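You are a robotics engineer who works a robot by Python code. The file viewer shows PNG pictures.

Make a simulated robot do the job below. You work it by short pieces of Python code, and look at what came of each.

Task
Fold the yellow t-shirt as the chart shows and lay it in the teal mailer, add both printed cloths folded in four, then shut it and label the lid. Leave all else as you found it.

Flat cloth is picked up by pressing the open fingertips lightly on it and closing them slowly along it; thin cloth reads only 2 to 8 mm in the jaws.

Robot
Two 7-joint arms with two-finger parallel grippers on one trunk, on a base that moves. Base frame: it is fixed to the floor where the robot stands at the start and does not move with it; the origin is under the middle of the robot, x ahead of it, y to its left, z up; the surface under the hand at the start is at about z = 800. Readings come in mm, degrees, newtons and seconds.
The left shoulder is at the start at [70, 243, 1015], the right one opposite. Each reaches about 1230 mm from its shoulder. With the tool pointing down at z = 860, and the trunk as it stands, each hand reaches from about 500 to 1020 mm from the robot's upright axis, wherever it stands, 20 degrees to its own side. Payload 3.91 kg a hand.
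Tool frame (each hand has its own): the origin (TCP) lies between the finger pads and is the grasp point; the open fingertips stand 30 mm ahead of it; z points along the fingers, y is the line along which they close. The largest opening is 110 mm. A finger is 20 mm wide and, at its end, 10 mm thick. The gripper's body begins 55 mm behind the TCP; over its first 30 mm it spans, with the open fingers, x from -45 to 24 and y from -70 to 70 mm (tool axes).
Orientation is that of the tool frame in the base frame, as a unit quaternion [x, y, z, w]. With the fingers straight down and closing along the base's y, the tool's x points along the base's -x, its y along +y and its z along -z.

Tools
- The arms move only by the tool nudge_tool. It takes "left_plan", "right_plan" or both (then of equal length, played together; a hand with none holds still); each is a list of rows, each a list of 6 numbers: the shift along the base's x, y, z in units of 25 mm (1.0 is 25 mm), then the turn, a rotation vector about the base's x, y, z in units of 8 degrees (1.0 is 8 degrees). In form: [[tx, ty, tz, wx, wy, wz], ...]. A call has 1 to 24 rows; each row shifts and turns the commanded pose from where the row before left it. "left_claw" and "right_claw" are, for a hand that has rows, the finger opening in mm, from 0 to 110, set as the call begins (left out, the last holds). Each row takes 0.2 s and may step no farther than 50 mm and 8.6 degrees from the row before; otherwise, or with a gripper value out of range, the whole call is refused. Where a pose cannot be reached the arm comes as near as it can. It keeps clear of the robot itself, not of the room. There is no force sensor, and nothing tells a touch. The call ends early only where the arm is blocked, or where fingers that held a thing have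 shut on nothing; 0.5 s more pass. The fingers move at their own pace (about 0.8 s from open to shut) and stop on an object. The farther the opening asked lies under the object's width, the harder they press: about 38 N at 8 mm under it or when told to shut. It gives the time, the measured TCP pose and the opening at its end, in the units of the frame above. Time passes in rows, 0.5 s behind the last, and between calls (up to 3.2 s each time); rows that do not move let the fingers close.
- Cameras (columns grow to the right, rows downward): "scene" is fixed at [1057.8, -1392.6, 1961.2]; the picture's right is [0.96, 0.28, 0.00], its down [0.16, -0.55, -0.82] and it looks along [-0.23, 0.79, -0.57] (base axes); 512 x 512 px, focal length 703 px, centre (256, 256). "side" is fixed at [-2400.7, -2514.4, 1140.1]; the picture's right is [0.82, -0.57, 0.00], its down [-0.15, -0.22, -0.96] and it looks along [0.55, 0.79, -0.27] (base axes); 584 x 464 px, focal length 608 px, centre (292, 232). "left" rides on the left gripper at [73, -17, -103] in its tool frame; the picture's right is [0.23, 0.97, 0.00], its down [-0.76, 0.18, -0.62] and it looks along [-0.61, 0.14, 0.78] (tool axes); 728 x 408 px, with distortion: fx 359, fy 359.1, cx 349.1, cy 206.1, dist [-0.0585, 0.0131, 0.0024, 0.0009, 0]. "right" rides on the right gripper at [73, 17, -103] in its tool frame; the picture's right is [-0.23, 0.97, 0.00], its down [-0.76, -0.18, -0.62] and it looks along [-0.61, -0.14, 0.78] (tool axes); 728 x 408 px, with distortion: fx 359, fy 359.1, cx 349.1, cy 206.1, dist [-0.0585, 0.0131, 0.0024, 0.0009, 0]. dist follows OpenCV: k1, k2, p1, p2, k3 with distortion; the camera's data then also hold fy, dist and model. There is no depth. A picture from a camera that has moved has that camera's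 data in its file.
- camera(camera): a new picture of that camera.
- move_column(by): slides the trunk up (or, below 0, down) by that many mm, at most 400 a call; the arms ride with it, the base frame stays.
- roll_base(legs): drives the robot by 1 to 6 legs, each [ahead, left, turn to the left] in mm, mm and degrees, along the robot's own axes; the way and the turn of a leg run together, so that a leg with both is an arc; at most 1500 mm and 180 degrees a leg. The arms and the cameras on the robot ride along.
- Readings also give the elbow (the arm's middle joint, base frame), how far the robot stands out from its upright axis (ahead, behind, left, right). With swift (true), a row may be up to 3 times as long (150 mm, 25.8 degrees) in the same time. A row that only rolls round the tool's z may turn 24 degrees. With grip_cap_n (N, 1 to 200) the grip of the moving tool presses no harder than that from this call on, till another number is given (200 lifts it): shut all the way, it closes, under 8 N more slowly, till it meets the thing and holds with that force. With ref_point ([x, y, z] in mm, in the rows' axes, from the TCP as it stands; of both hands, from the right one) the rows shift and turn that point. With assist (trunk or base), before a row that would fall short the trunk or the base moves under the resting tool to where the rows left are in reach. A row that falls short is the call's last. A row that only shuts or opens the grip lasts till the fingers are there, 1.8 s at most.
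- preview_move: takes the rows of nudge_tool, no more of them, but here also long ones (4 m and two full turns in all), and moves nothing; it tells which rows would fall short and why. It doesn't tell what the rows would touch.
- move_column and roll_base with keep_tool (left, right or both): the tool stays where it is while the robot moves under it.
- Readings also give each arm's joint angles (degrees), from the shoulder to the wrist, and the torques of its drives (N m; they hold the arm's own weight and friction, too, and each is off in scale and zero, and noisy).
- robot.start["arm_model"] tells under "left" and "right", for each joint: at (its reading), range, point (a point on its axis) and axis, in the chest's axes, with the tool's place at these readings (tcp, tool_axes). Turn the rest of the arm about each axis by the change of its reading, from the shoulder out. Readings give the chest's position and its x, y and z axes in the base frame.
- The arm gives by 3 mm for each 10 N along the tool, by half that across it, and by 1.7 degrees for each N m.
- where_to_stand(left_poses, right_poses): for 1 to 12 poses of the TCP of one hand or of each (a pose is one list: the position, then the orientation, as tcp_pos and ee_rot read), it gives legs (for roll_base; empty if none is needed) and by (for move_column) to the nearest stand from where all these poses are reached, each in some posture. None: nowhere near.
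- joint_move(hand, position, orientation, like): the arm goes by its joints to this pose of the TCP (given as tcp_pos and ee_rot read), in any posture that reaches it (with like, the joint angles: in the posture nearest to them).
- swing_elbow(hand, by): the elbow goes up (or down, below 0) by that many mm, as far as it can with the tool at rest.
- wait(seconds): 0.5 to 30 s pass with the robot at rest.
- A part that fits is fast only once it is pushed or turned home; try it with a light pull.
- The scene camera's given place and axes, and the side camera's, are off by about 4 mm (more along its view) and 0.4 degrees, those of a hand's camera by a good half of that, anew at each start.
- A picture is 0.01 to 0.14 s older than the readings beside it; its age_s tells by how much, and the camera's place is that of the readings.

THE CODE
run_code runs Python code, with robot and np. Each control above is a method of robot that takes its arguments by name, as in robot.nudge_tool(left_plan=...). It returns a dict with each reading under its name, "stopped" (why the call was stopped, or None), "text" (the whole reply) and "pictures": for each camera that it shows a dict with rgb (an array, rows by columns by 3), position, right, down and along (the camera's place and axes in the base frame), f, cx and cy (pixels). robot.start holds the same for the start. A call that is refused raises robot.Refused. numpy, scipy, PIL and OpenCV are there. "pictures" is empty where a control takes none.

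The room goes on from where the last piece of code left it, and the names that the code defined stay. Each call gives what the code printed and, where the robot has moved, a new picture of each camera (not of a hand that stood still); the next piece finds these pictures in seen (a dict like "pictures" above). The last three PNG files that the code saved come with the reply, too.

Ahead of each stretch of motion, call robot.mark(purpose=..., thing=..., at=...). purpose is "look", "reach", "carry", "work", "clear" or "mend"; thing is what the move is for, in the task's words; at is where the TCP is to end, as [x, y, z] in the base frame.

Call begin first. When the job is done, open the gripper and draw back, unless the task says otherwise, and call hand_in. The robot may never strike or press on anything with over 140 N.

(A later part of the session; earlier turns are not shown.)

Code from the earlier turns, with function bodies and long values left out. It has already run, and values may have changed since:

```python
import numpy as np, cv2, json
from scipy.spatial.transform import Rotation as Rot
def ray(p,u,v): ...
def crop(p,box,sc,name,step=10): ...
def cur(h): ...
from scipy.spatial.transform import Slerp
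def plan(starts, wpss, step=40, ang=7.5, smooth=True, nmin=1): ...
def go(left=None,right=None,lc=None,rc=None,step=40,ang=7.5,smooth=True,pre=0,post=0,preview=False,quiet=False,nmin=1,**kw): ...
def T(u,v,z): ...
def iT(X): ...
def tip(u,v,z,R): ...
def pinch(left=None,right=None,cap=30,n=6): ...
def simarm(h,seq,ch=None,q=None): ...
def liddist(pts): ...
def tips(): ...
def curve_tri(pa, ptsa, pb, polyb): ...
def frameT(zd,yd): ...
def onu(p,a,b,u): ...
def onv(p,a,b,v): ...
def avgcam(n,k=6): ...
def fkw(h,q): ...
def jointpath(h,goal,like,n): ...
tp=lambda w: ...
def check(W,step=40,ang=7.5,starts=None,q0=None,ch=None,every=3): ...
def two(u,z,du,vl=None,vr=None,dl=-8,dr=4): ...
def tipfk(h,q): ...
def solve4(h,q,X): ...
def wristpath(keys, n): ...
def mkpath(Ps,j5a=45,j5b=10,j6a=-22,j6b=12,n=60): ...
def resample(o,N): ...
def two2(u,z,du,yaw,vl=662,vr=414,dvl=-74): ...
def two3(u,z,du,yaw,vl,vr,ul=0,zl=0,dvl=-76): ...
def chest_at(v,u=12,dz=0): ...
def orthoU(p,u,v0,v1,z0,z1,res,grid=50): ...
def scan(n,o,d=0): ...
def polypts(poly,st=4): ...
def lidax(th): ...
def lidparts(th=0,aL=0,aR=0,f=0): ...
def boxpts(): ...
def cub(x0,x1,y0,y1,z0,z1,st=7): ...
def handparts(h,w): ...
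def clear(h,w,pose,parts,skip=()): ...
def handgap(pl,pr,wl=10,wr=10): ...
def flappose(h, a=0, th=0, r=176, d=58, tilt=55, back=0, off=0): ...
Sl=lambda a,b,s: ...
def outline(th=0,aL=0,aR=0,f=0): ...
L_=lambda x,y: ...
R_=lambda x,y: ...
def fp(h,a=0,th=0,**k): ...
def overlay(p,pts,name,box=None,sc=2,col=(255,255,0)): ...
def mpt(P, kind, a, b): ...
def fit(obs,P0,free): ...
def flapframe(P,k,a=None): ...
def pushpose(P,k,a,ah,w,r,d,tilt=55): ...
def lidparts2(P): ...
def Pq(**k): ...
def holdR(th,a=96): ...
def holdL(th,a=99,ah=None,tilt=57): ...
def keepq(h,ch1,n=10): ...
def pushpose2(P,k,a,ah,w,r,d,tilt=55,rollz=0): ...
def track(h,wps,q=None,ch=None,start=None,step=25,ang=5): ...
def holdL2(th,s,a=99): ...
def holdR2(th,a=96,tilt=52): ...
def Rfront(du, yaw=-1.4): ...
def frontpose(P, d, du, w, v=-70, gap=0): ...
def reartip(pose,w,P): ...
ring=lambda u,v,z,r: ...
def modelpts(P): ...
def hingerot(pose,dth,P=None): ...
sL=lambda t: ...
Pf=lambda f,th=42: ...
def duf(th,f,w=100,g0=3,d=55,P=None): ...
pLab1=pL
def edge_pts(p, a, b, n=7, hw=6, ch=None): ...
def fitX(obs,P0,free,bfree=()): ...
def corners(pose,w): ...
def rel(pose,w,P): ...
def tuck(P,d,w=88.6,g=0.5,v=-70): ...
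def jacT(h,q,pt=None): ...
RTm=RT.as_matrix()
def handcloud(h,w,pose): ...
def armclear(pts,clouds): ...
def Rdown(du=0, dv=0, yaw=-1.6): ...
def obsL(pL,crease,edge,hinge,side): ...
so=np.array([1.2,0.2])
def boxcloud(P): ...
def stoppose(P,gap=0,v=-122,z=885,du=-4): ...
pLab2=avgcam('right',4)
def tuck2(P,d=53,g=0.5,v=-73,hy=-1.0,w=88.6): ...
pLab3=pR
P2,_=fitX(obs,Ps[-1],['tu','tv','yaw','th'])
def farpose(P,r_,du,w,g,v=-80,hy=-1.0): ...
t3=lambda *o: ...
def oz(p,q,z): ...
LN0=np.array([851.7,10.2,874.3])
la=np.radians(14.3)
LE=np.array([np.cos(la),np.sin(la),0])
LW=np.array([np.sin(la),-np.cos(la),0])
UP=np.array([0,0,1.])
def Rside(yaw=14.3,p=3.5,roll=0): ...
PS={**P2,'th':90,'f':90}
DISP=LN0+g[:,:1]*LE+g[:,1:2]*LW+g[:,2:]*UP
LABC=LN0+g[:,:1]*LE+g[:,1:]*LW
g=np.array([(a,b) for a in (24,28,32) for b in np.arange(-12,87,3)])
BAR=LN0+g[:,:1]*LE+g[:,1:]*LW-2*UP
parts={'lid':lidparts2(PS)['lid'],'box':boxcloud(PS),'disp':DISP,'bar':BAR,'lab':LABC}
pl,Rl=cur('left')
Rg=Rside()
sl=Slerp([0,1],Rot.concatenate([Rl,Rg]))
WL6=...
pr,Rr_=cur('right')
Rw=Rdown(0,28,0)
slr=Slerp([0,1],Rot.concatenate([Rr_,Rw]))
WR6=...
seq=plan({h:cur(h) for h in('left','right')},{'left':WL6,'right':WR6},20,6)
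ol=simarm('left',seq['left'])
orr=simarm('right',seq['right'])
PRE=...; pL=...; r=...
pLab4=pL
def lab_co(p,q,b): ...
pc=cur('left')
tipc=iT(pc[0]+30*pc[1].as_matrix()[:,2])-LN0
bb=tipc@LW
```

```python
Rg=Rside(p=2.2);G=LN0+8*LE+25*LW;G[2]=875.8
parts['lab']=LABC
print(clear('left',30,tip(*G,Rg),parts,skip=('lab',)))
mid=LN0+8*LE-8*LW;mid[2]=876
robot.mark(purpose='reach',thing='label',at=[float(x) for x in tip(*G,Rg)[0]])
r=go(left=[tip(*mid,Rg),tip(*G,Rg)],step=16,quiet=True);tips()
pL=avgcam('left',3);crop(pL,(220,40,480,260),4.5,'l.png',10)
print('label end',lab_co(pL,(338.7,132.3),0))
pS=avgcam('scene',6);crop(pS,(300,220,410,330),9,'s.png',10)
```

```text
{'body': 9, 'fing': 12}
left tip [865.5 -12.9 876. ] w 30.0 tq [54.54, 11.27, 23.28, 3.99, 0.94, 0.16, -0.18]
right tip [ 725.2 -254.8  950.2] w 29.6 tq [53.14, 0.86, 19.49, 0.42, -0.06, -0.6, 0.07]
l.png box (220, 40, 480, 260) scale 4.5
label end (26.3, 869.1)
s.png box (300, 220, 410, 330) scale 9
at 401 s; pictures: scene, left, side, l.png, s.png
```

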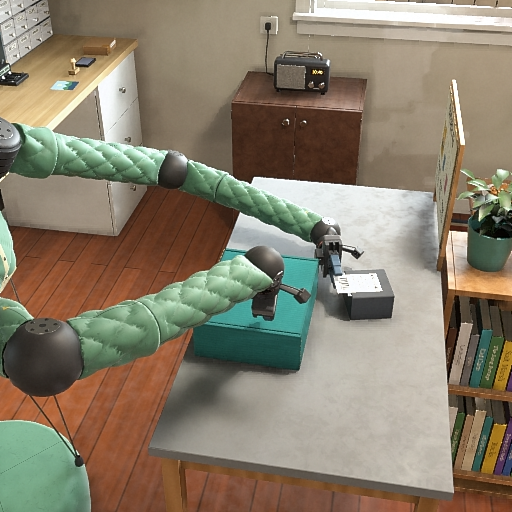

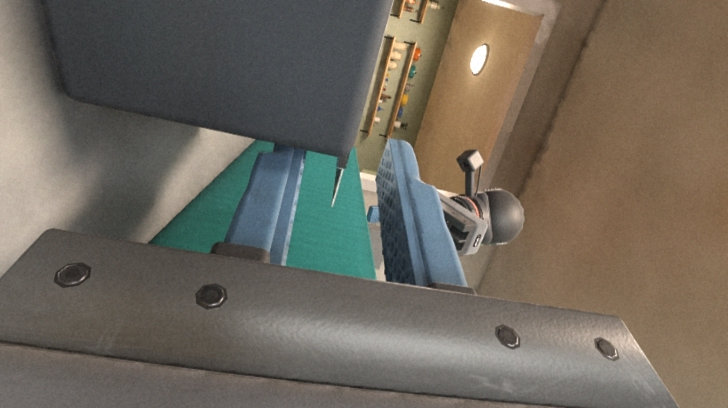

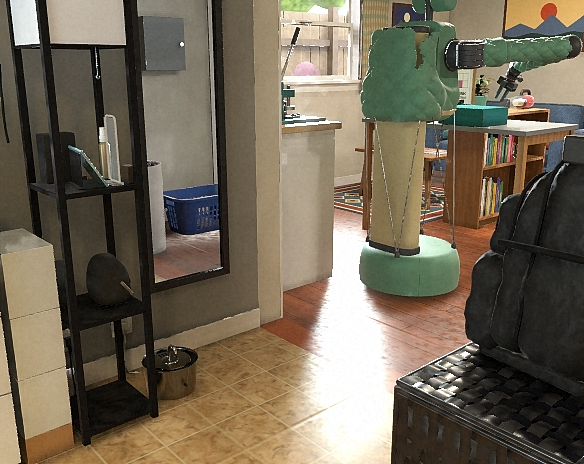

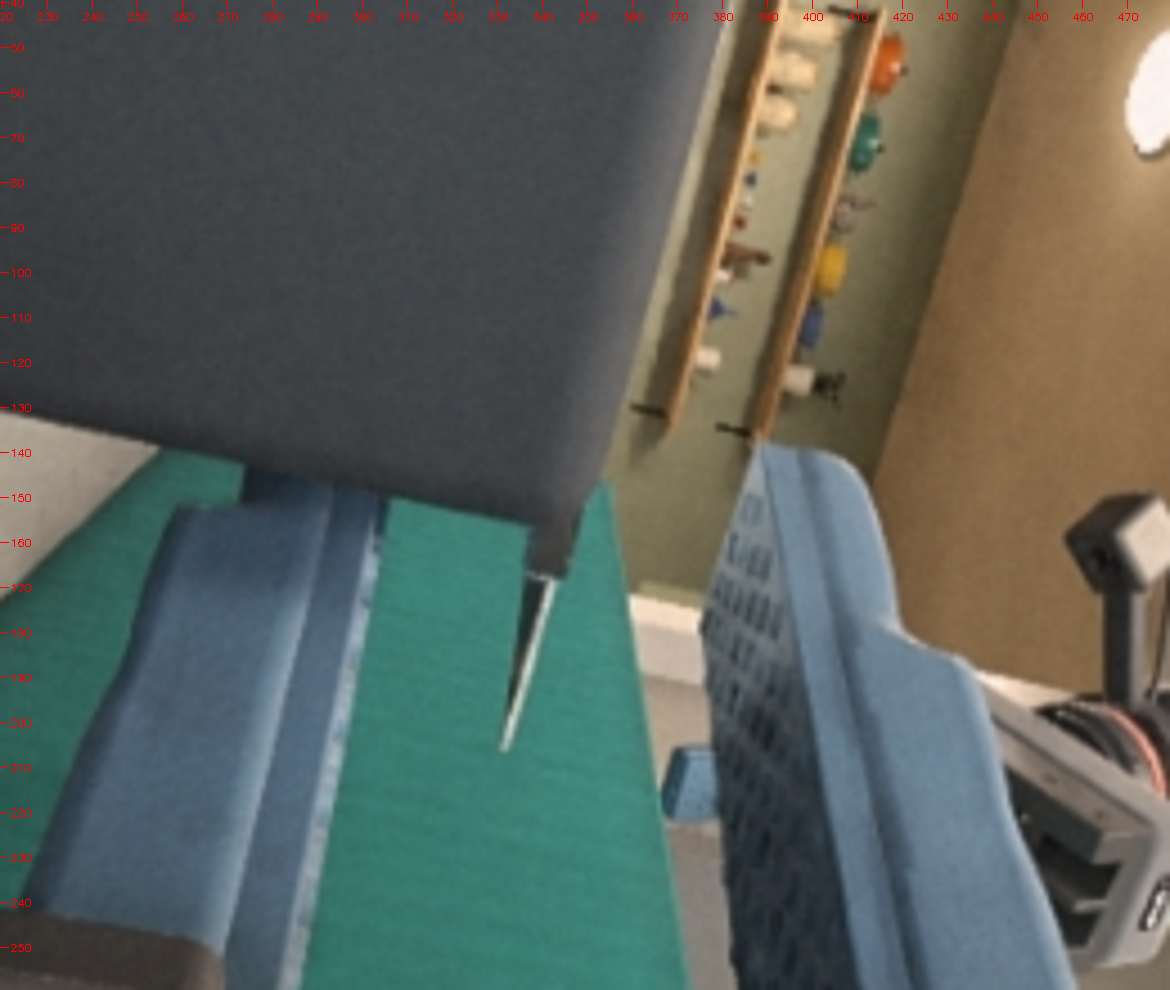

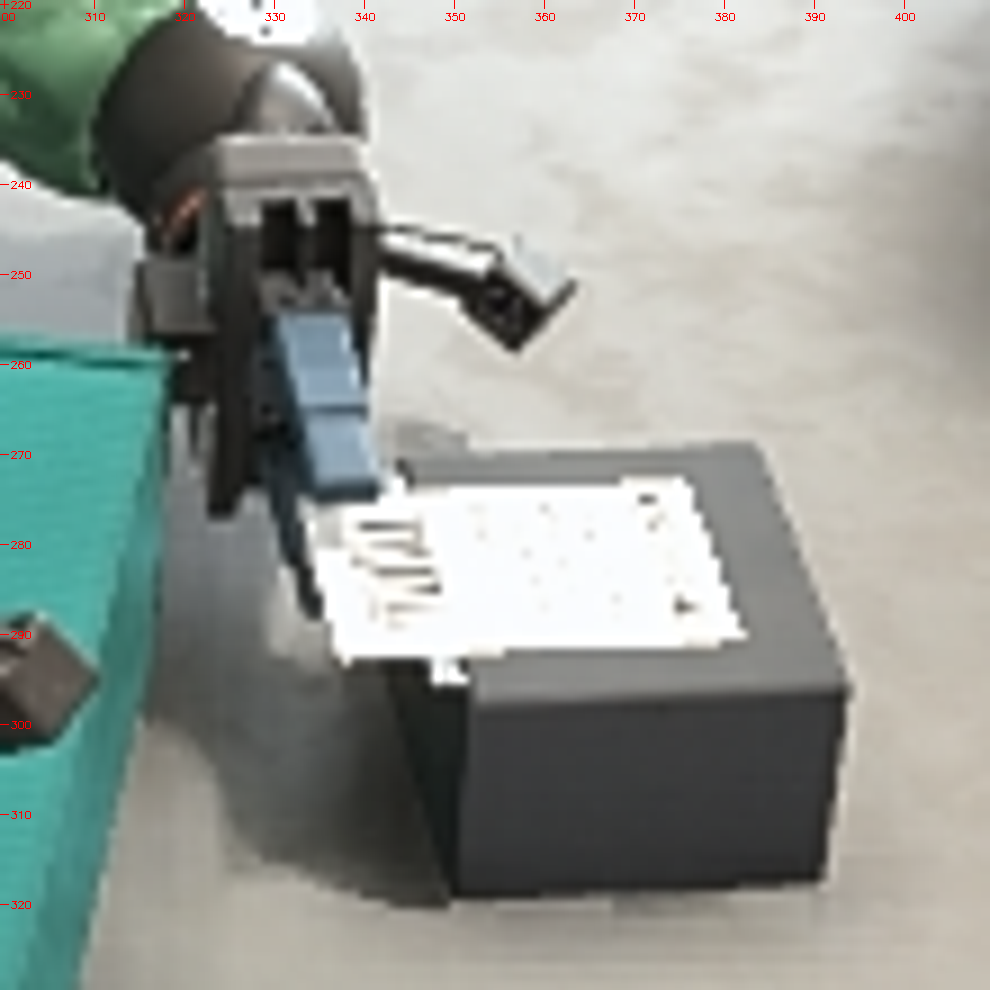

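```python
robot.mark(purpose='reach',thing='label',at=[float(x) for x in cur('left')[0]])
r=pinch(left=True,cap=20,n=4)
pL=avgcam('left',2);crop(pL,(220,40,480,260),4,'l0.png',10)
peel=lambda a,z,ro:tip(*(G+a*LE+z*UP),Rside(p=2.2,roll=ro))
WP=[peel(2.5,10,-13),peel(8,28,-26)]
print([clear('left',2,w,parts,skip=('lab',)) for w in WP])
robot.mark(purpose='work',thing='peel the label off the dispenser',at=[float(x) for x in WP[-1][0]])
r=go(left=WP,step=7,ang=6,quiet=True);tips()
pL=avgcam('left',3);crop(pL,(180,0,480,260),4,'l.png',10)
pS=avgcam('scene',6);crop(pS,(300,220,410,330),9,'s.png',10)
```

```text
pinch None 0.2 29.6
l0.png box (220, 40, 480, 260) scale 4
[{'body': 16, 'fing': 6}, {'body': 17, 'fing': 15}]
left tip [873.1  -9.8 903.5] w 0.2 tq [56.25, 11.16, 24.05, 2.5, 0.88, 0.2, -0.36]
right tip [ 725.2 -255.   950.1] w 29.6 tq [53.33, 0.56, 19.65, 0.51, -0.07, -0.52, 0.08]
l.png box (180, 0, 480, 260) scale 4
s.png box (300, 220, 410, 330) scale 9
at 405 s; pictures: scene, left, side, l0.png, l.png, s.png
```

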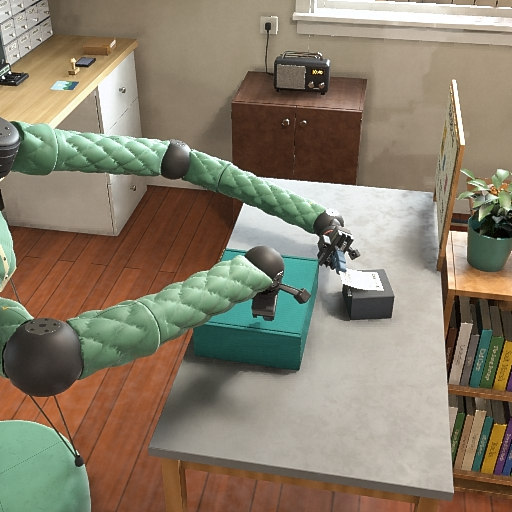

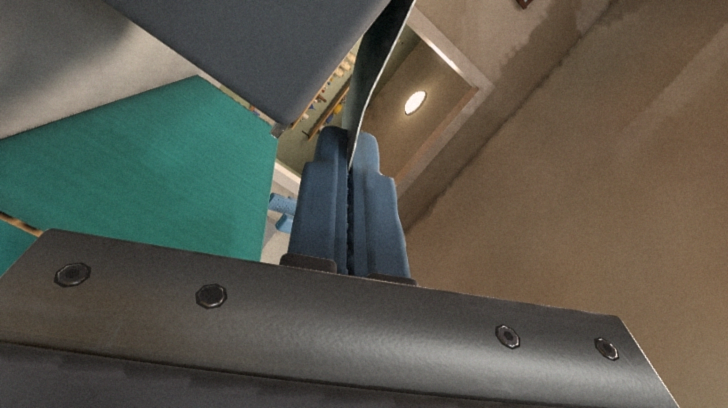

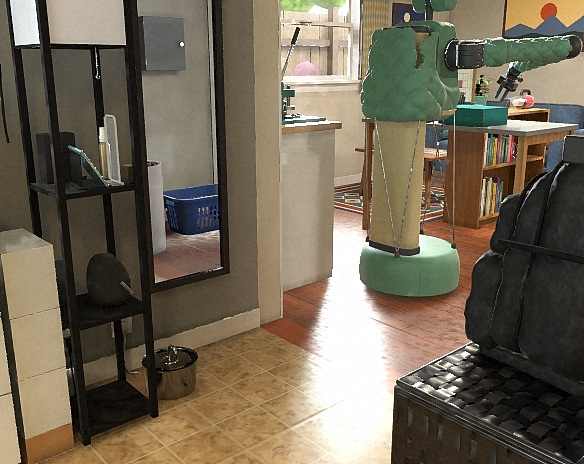

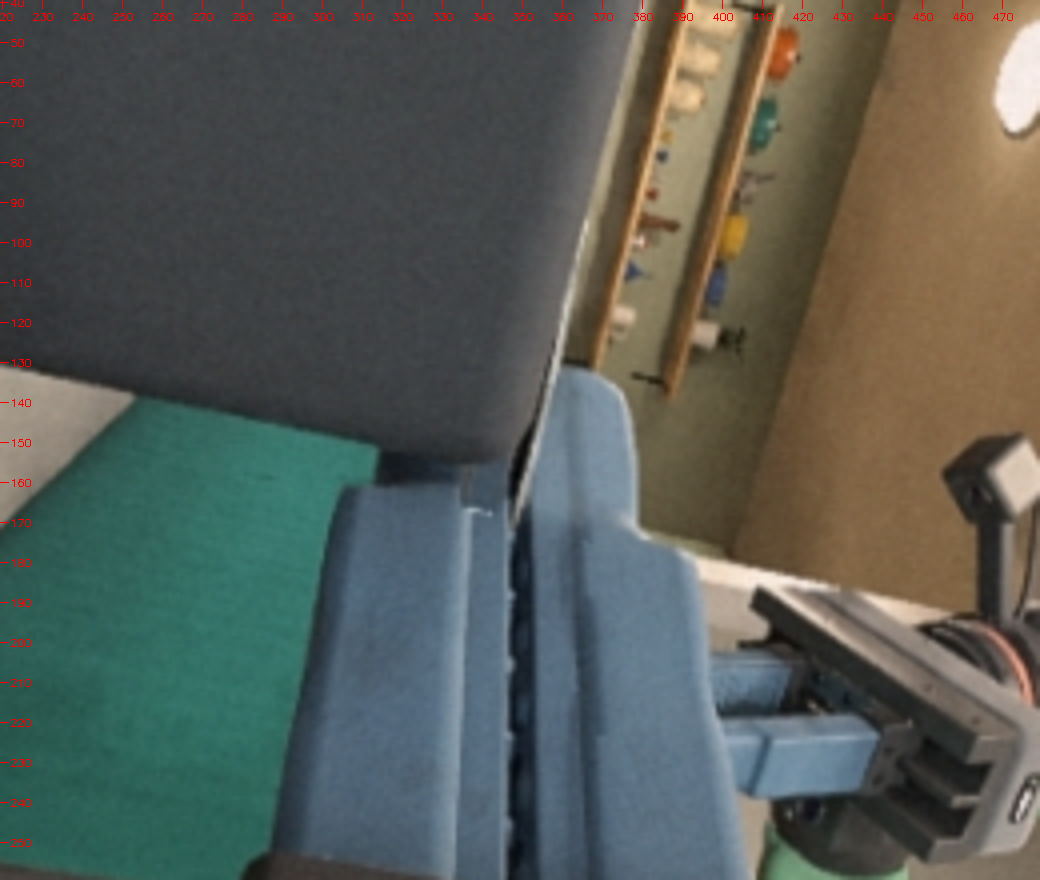

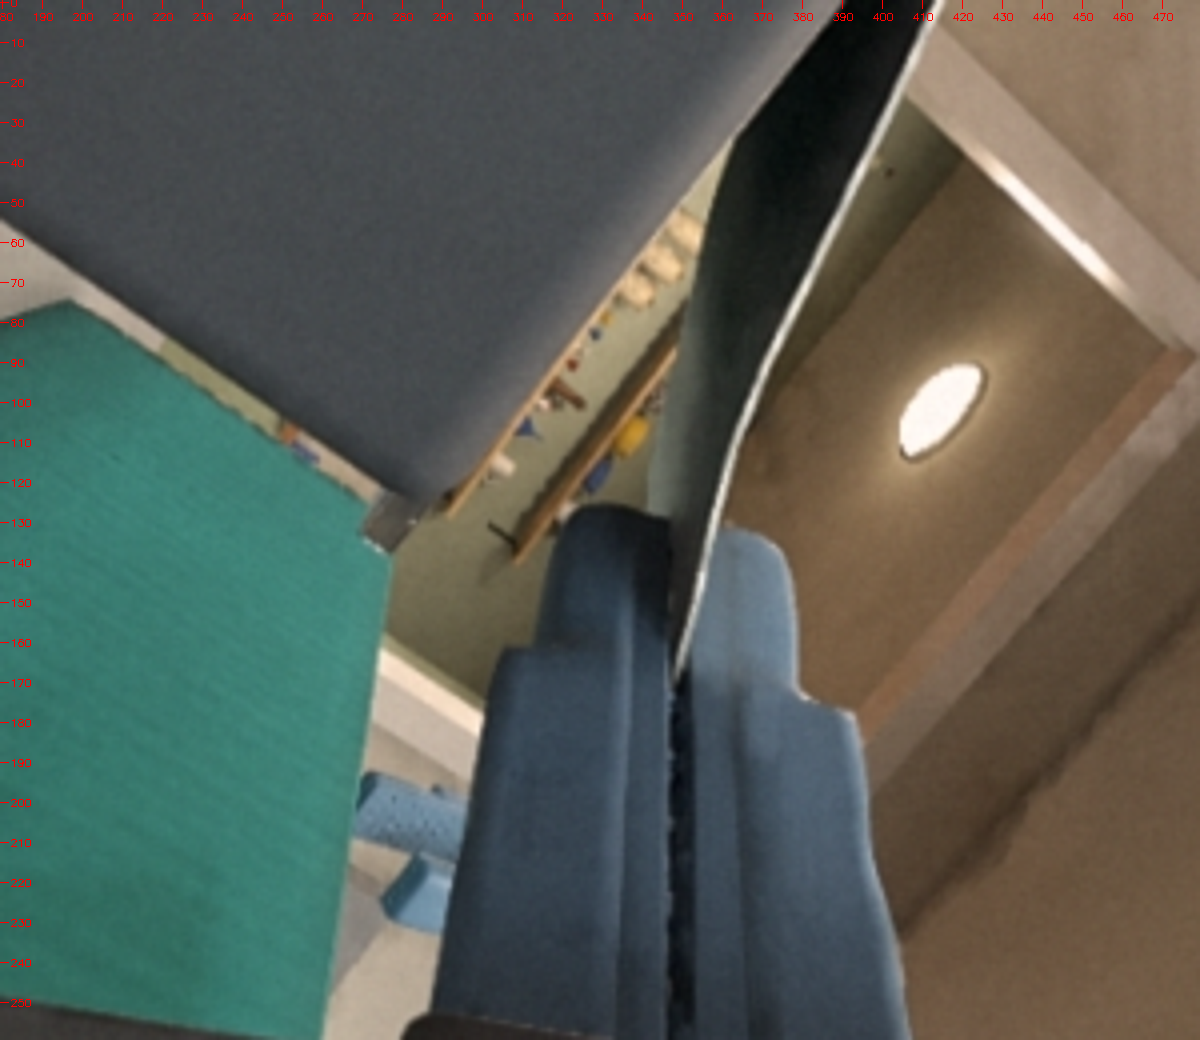

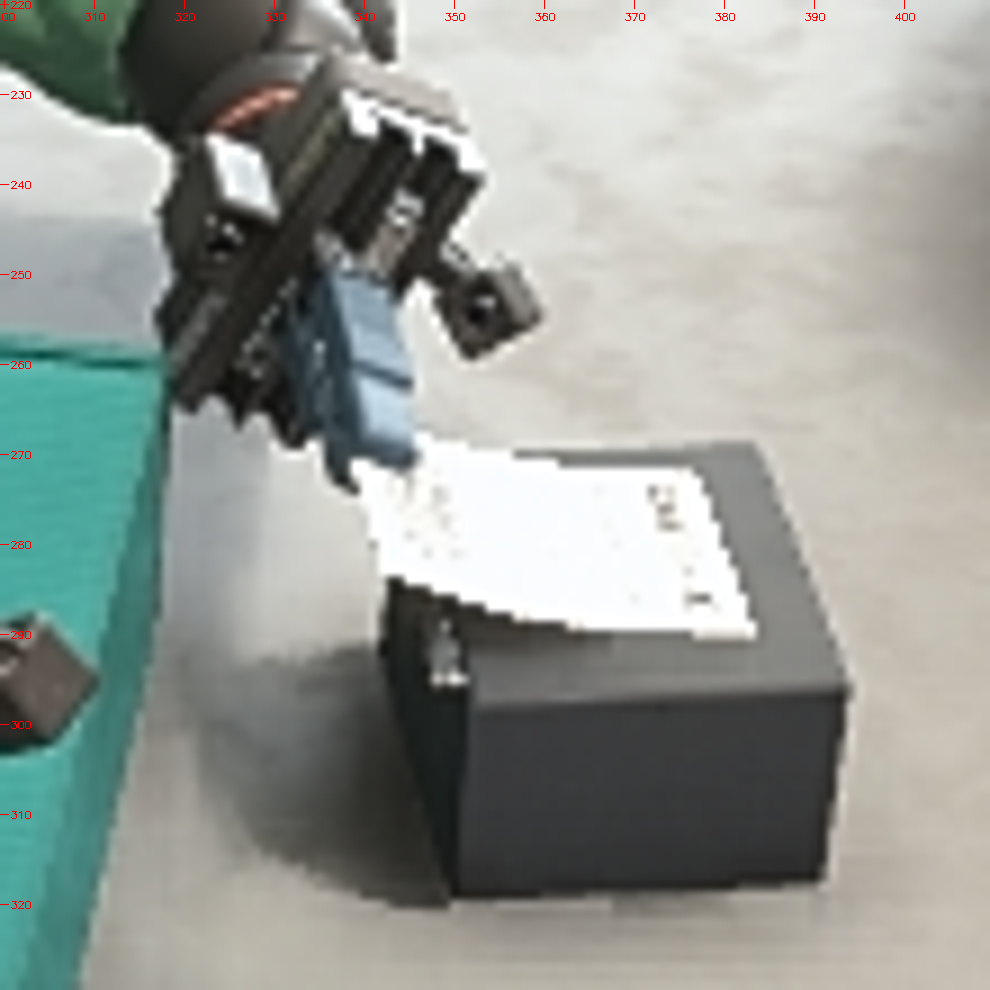

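```python
WP=[peel(11,55,-24),tip(*(G+2*LE+84*UP),Rside(12,2.2,-10)),tip(840,-18,972,Rside(9,2.2,0))]
robot.mark(purpose='carry',thing='label',at=[float(x) for x in WP[-1][0]])
r=go(left=WP,step=18,ang=6,quiet=True);tips()
pL=avgcam('left',3);crop(pL,(180,0,520,260),3.5,'l.png',10)
pS=avgcam('scene',6);crop(pS,(290,190,410,330),8,'s.png',10)
```

```text
left tip [840.  -18.4 972.7] w 0.2 tq [54.2, 10.54, 24.56, 2.81, 0.72, 0.12, -0.3]
right tip [ 724.9 -255.   950.7] w 29.6 tq [51.6, 0.78, 19.59, -0.14, 0.02, -0.49, -0.05]
l.png box (180, 0, 520, 260) scale 3.5
s.png box (290, 190, 410, 330) scale 8
at 406 s; pictures: scene, left, side, l.png, s.png
```

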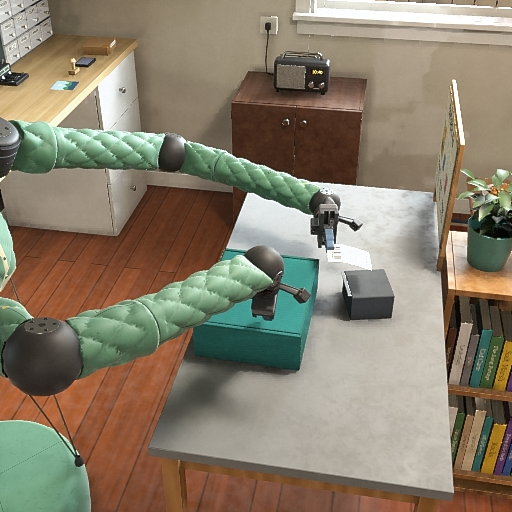

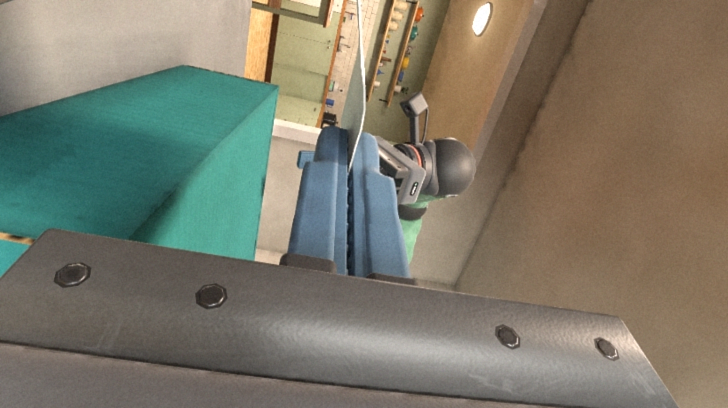

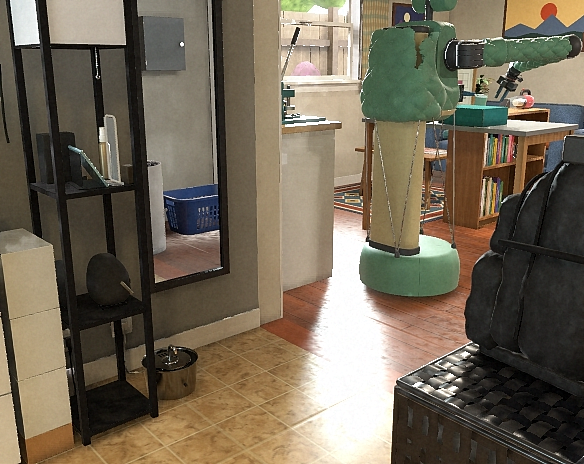

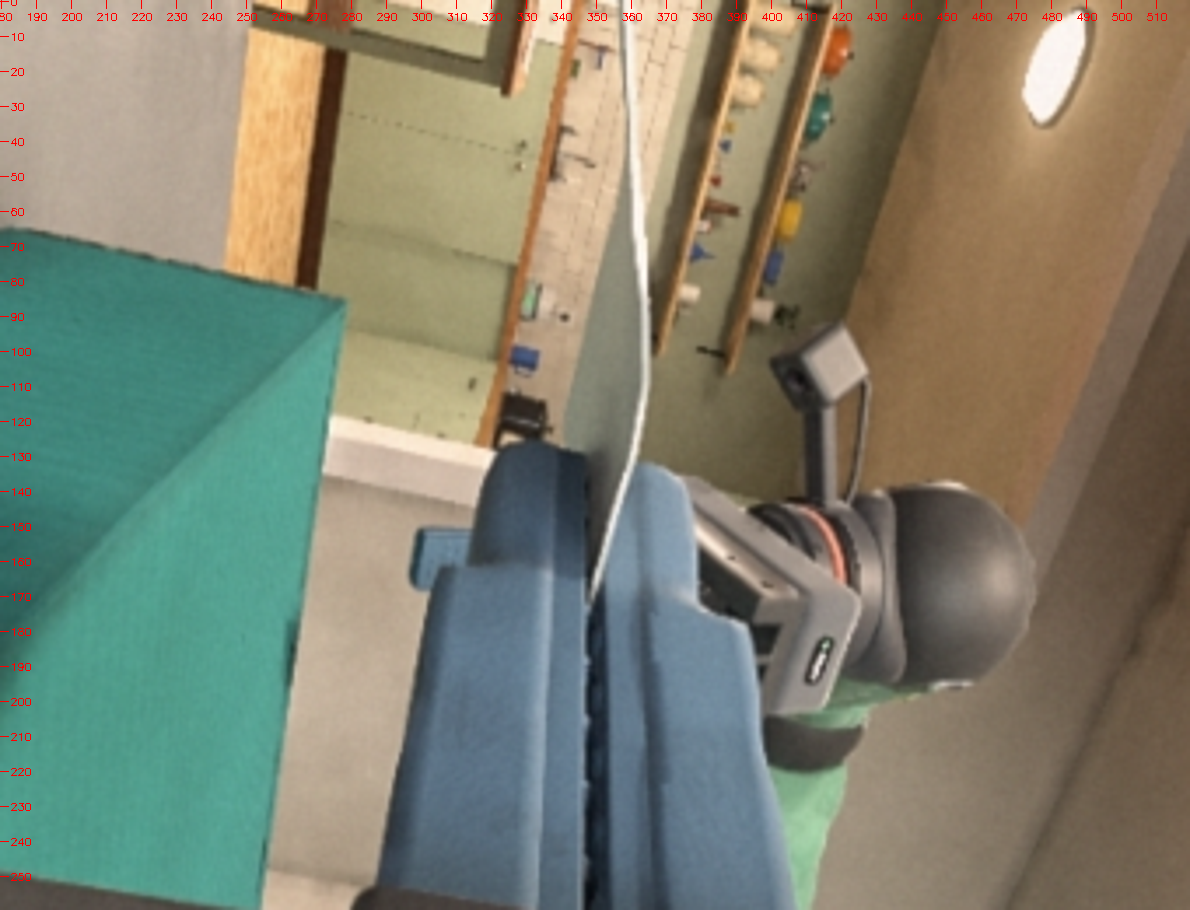

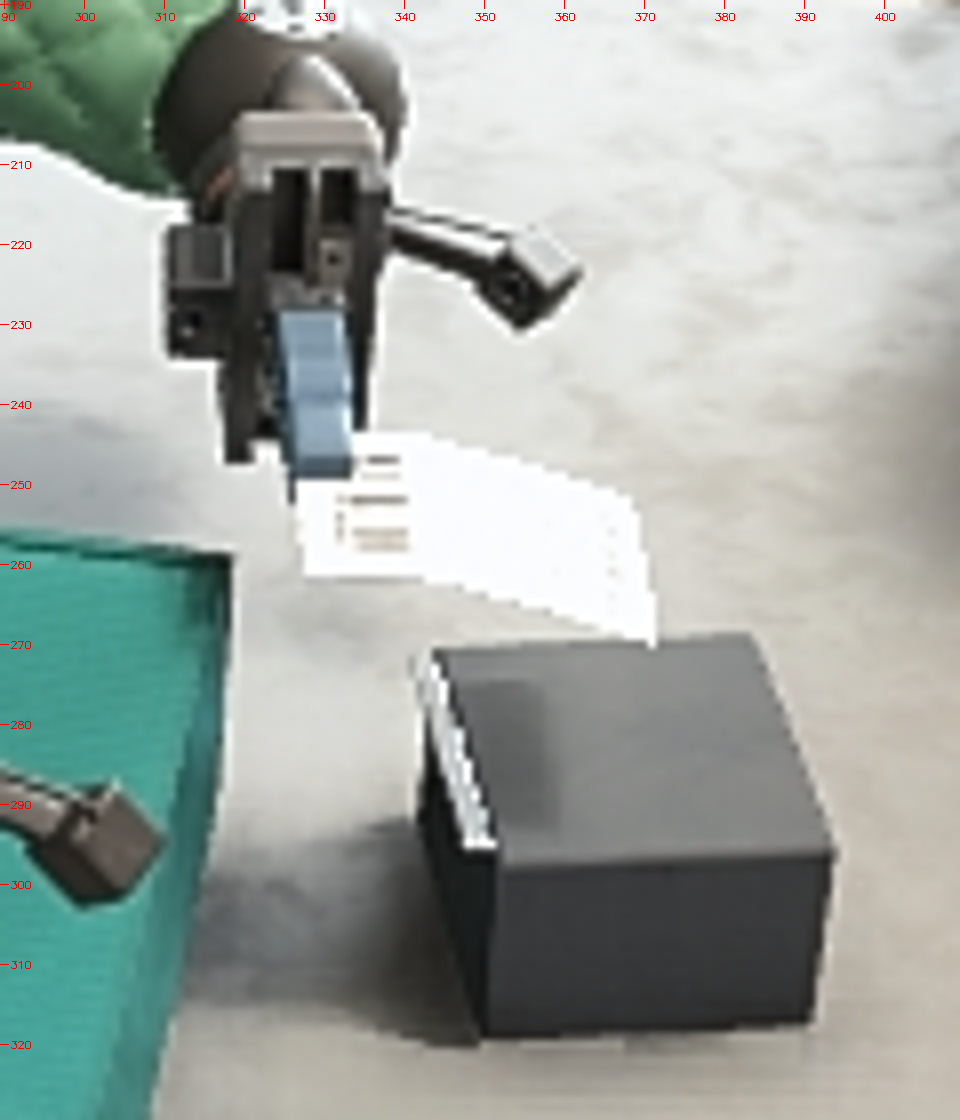

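```python
pR=avgcam('right',3);pS=avgcam('scene',8)
crop(pR,(0,0,260,260),4,'r.png',10);crop(pS,(205,235,335,275),9,'s.png',5)
overlay(pL,modelpts(PS),'l.png',(0,0,364,300),3)
```

```text
r.png box (0, 0, 260, 260) scale 4
s.png box (205, 235, 335, 275) scale 9
at 406 s; pictures: r.png, s.png, l.png
```

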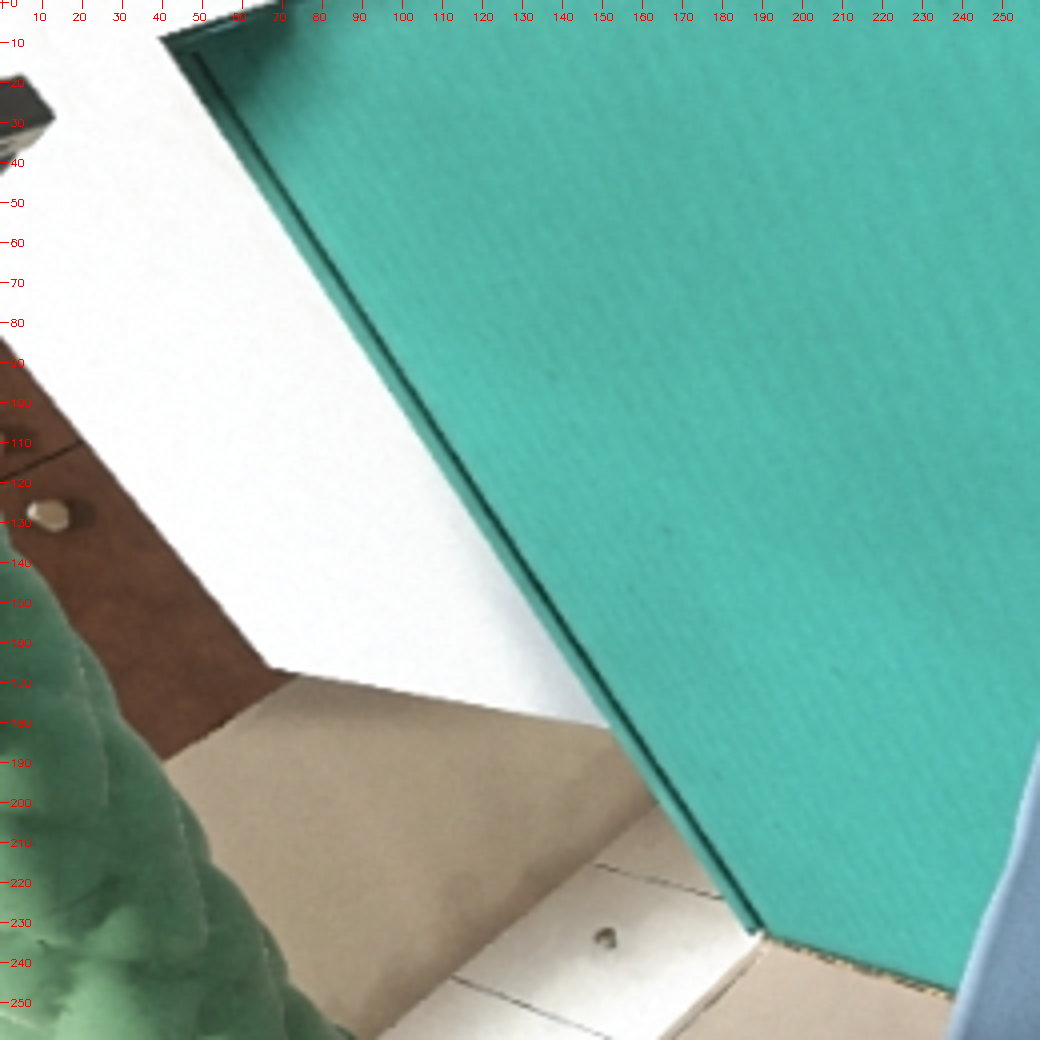

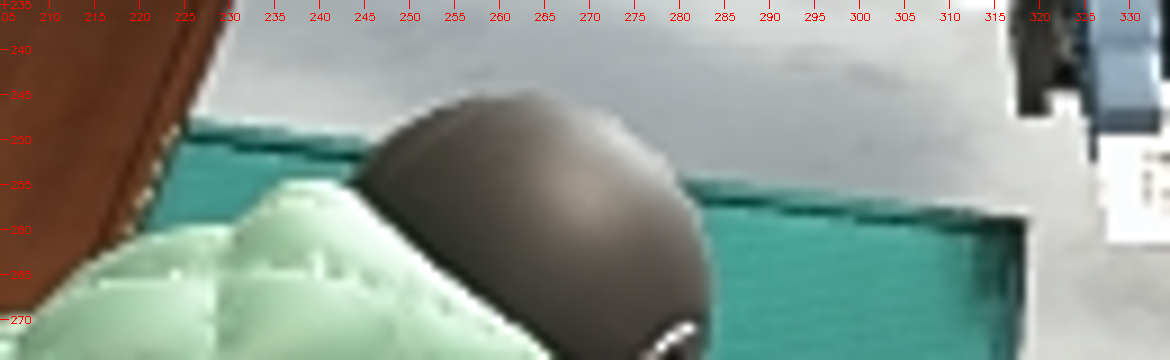

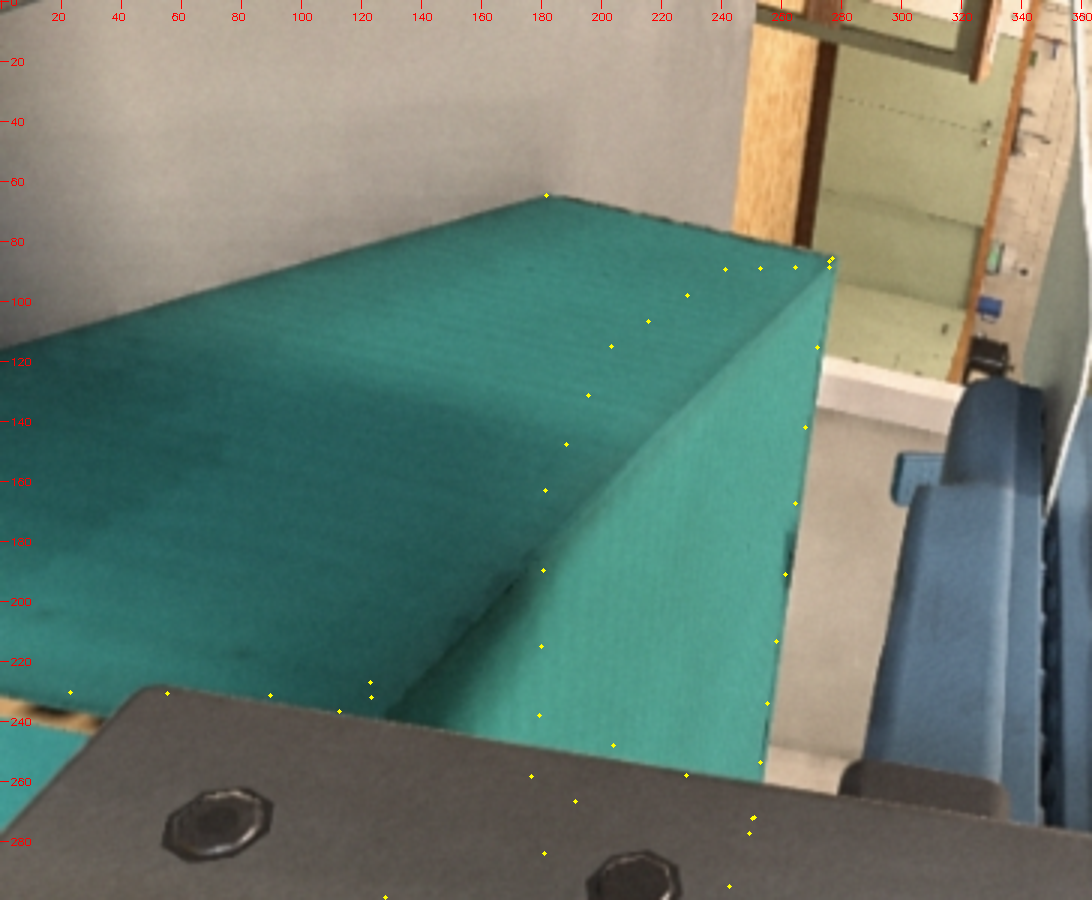

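```python
print('back-left top',t3((pR,(39.3,8.7)),(pLab4,(379,238)),(pLab3,(39,249))),t3((pR,(39.3,8.7)),(pLab4,(379,238))))
print('front-left top',t3((pR,(187,233.3)),(pS,np.array((225,247.7))+so)))
for z in(901,903,905): print(z,oz(pR,(39.3,8.7),z),oz(pR,(187,233.3),z),oz(pR,(191,232),z),oz(pR,(49,12),z))
print('back-right top',t3((pL,(278,85)),(pS,np.array((300.2,336.5))+so),(pLab4,(358,126))))
```

```text
back-left top (array([810.8,  39.7, 901.4]), [0.8, 1.5, 2.2]) (array([810.8,  41.5, 901.9]), [0.4, 0.4])
front-left top (array([557.8,  42.1, 902.6]), [0.1, 0.1])
901 [811.   42.7 901. ] [555.4  46.1 901. ] [560.4  34.3 901. ] [806.7  30.5 901. ]
903 [810.9  37.9 903. ] [558.4  41.3 903. ] [563.4  29.7 903. ] [806.6  26.  903. ]
905 [810.7  33.2 905. ] [561.5  36.5 905. ] [566.4  25.1 905. ] [806.5  21.4 905. ]
back-right top (array([ 801.4, -279.3,  902.6]), [0.4, 1.2, 0.9])
at 406 s; pictures: none, as the robot has not moved
```

```python
g=np.array([(u,v,z) for u in np.arange(555,812,4) for v in(44.,) for z in np.arange(801,904,4)]);WALL=g
parts={'lid':lidparts2(PS)['lid']+[0,0,1],'box':boxcloud(PS),'wall':WALL,'disp':DISP}
WC=[tip(760,-25,972,Rside(3,3.5,0)),tip(680,-33,964,Rside(-0.5,5,-2)),tip(643,-35,950,Rside(-1.2,6,-5))]
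LAY=tip(636,-35,922.5,Rside(-1.2,6,-8))
seq=plan({'left':cur('left')},{'left':WC+[LAY]},20,5)['left'];o=simarm('left',seq)
for po,(q,e,pts) in list(zip(seq,o))[::2]+[(seq[-1],o[-1])]: print(iT(po[0]+30*po[1].as_matrix()[:,2]).round(0),round(e,1),q.round(0),clear('left',1,po,parts))
pv=go(left=WC+[LAY],preview=True)
if 'every row' in pv['text']:
    robot.mark(purpose='carry',thing='label',at=[float(x) for x in WC[-1][0]])
    r=go(left=WC,step=[32,30,16],quiet=True);tips()
    pR=avgcam('right',3);crop(pR,(0,0,364,280),3,'r.png',20);pL=avgcam('left',3);crop(pL,(120,0,480,280),3,'l.png',20)
```

```text
[840. -18. 973.] 0.2 [ 62.  48. -67.  70. -18.  62.  -4.] {'body': 18, 'fing': 56}
[801. -21. 972.] 0.3 [ 61.  51. -67.  75. -18.  62.  -4.] {'body': 18, 'fing': 54}
[763. -25. 972.] 0.2 [ 60.  54. -67.  81. -18.  62.  -4.] {'body': 19, 'fing': 54}
[725. -29. 970.] 0.3 [ 59.  57. -68.  86. -18.  61.  -3.] {'body': 17, 'fing': 52}
[687. -32. 965.] 0.2 [ 58.  60. -68.  91. -18.  60.  -2.] {'body': 13, 'fing': 48}
[648. -35. 954.] 0.0 [ 56.  63. -69.  96. -18.  59.  -1.] {'body': 10, 'fing': 37}
[636. -35. 922.] 0.0 [ 55.  63. -70.  96. -18.  58.  -1.] {'body': 7, 'fing': 5}
[636. -35. 922.] 0.0 [ 55.  63. -70.  96. -18.  58.  -1.] {'body': 7, 'fing': 5}
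6 rows; every row is in reach
left tip [642.6 -34.9 950.1] w 0.2 tq [41.71, 14.26, 26.04, 2.45, 0.75, 0.18, -0.21]
right tip [ 725.1 -254.9  950.5] w 29.6 tq [51.93, 0.8, 19.18, 0.06, 0.05, -0.49, -0.01]
r.png box (0, 0, 364, 280) scale 3
l.png box (120, 0, 480, 280) scale 3
at 408 s; pictures: scene, left, side, r.png, l.png
```

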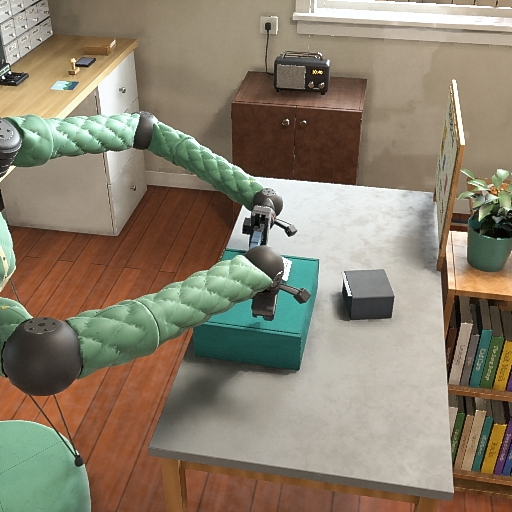

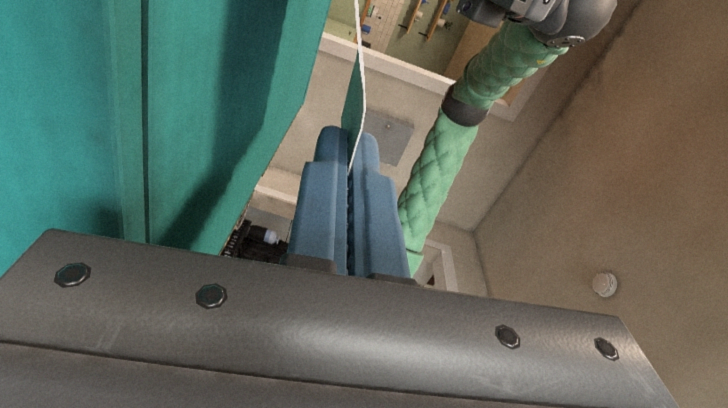

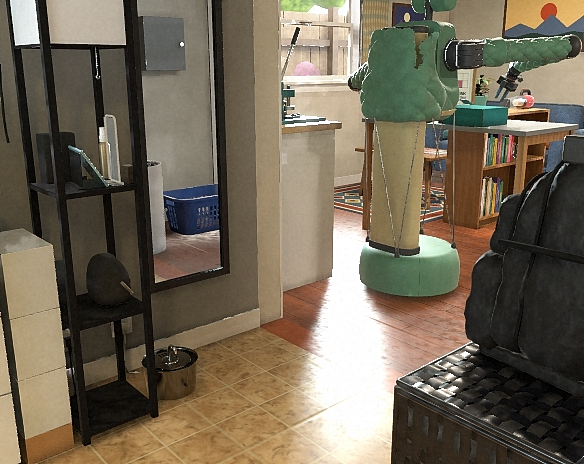

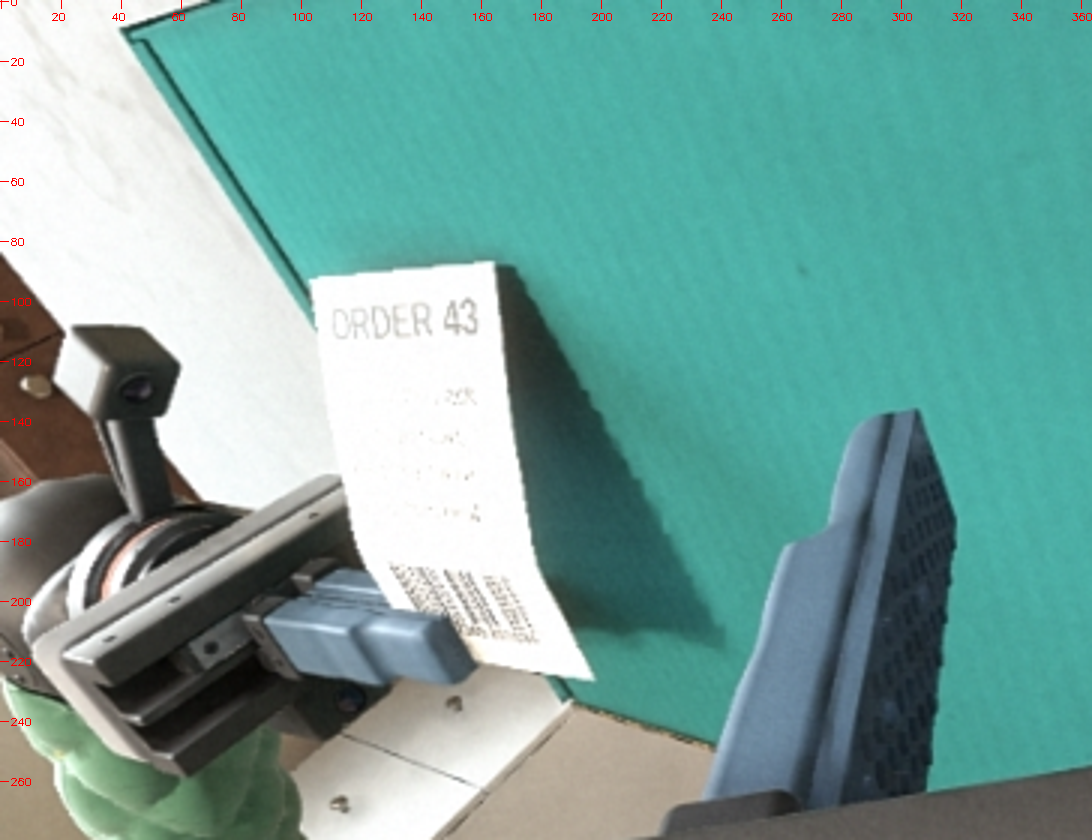

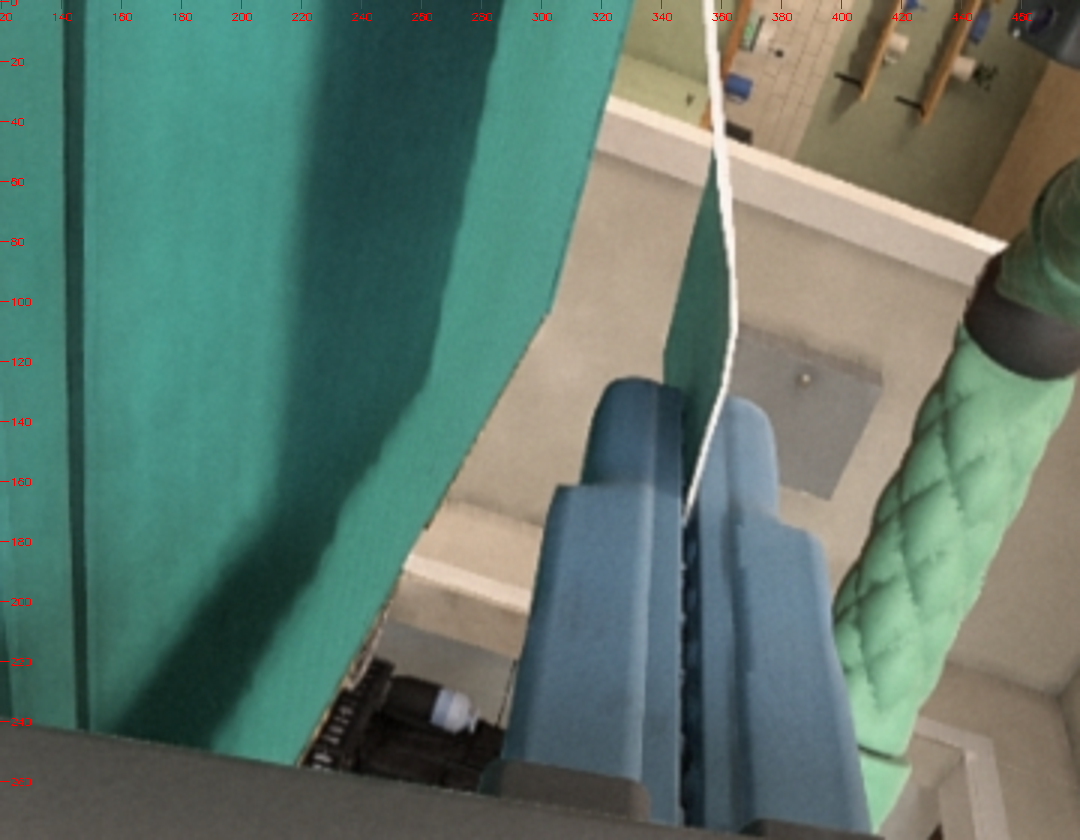

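```python
for z in(906,909,912): print(z,'far right',oz(pR,(165,87),z),'far left',oz(pR,(103,92.5),z+7),'near right',oz(pR,(197.5,226),z+37))
LAY=tip(636,-35,923.2,Rside(-1.2,3.2,-8));LAY0=tip(639,-35,936,Rside(-1.2,4,-7))
pr,Rr_=cur('right');Rp=Rdown(0,0,-1.2);slr=Slerp([0,1],Rot.concatenate([Rr_,Rp]))
WRp=[tip(724,-150,955,slr(0.55)),tip(723,-62,945,slr(0.97)),tip(723,-49,922,Rp)]
WLp=[tip(641,-35,943,Rside(-1.2,5,-6)),LAY0,LAY]
parts['lab']=np.array([(u,v,904+max(0,min(19,(705-u)*0.4))) for u in np.arange(625,742,4) for v in np.arange(-86,-9,4)])
seq=plan({h:cur(h) for h in('left','right')},{'left':WLp,'right':WRp},20,5);o=simarm('right',seq['right'])
for a,b,(q,e,pts) in list(zip(seq['left'],seq['right'],o))[::2]: print(iT(b[0]+30*b[1].as_matrix()[:,2]).round(0),round(e,1),clear('right',30,b,parts),clear('left',1,a,parts,skip=('lab',)),handgap(a,b,1,30))
pv=go(left=WLp,right=WRp,preview=True)
if 'every row' in pv['text']:
    robot.mark(purpose='carry',thing='label',at=[float(x) for x in LAY[0]])
    r=go(left=WLp,right=WRp,step=[40,35,12],quiet=True);tips()
    pR=avgcam('right',3);crop(pR,(140,20,560,280),3,'r.png',20);pL=avgcam('left',3);crop(pL,(200,0,480,280),3.5,'l.png',20)
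    pS=avgcam('scene',6);crop(pS,(220,210,330,300),9,'s.png',10)
```

```text
906 far right [740. -79. 906.] far left [742.  -1. 913.] near right [635.1 -81.  943. ]
909 far right [741.1 -84.  909. ] far left [743.1  -7.8 916. ] near right [639.3 -87.5 946. ]
912 far right [742.3 -88.9 912. ] far left [744.3 -14.6 919. ] near right [643.5 -94.  949. ]
[ 725. -255.  950.] 0.1 {'body': 119, 'fing': 37} {'body': 9, 'fing': 32} 206
[ 725. -219.  954.] 0.0 {'body': 112, 'fing': 40} {'body': 9, 'fing': 30} 171
[ 724. -182.  955.] 0.0 {'body': 112, 'fing': 44} {'body': 8, 'fing': 27} 137
[ 724. -146.  955.] 0.0 {'body': 119, 'fing': 46} {'body': 8, 'fing': 25} 106
[ 723. -106.  953.] 0.0 {'body': 119, 'fing': 46} {'body': 8, 'fing': 22} 77
[723. -70. 947.] 0.0 {'body': 111, 'fing': 42} {'body': 7, 'fing': 19} 54
[723. -49. 922.] 0.0 {'body': 86, 'fing': 18} {'body': 5, 'fing': 4} 28
6 rows; every row is in reach
left tip [636.5 -34.5 922.7] w 0.2 tq [38.74, 13.49, 26.67, 3.0, 0.73, 0.16, -0.23]
right tip [723.3 -48.6 922. ] w 29.6 tq [55.06, 5.69, 16.06, -3.5, -0.39, -0.23, 0.11]
r.png box (140, 20, 560, 280) scale 3
l.png box (200, 0, 480, 280) scale 3.5
s.png box (220, 210, 330, 300) scale 9
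at 410 s; pictures: scene, right, left, side, r.png, l.png, s.png
```

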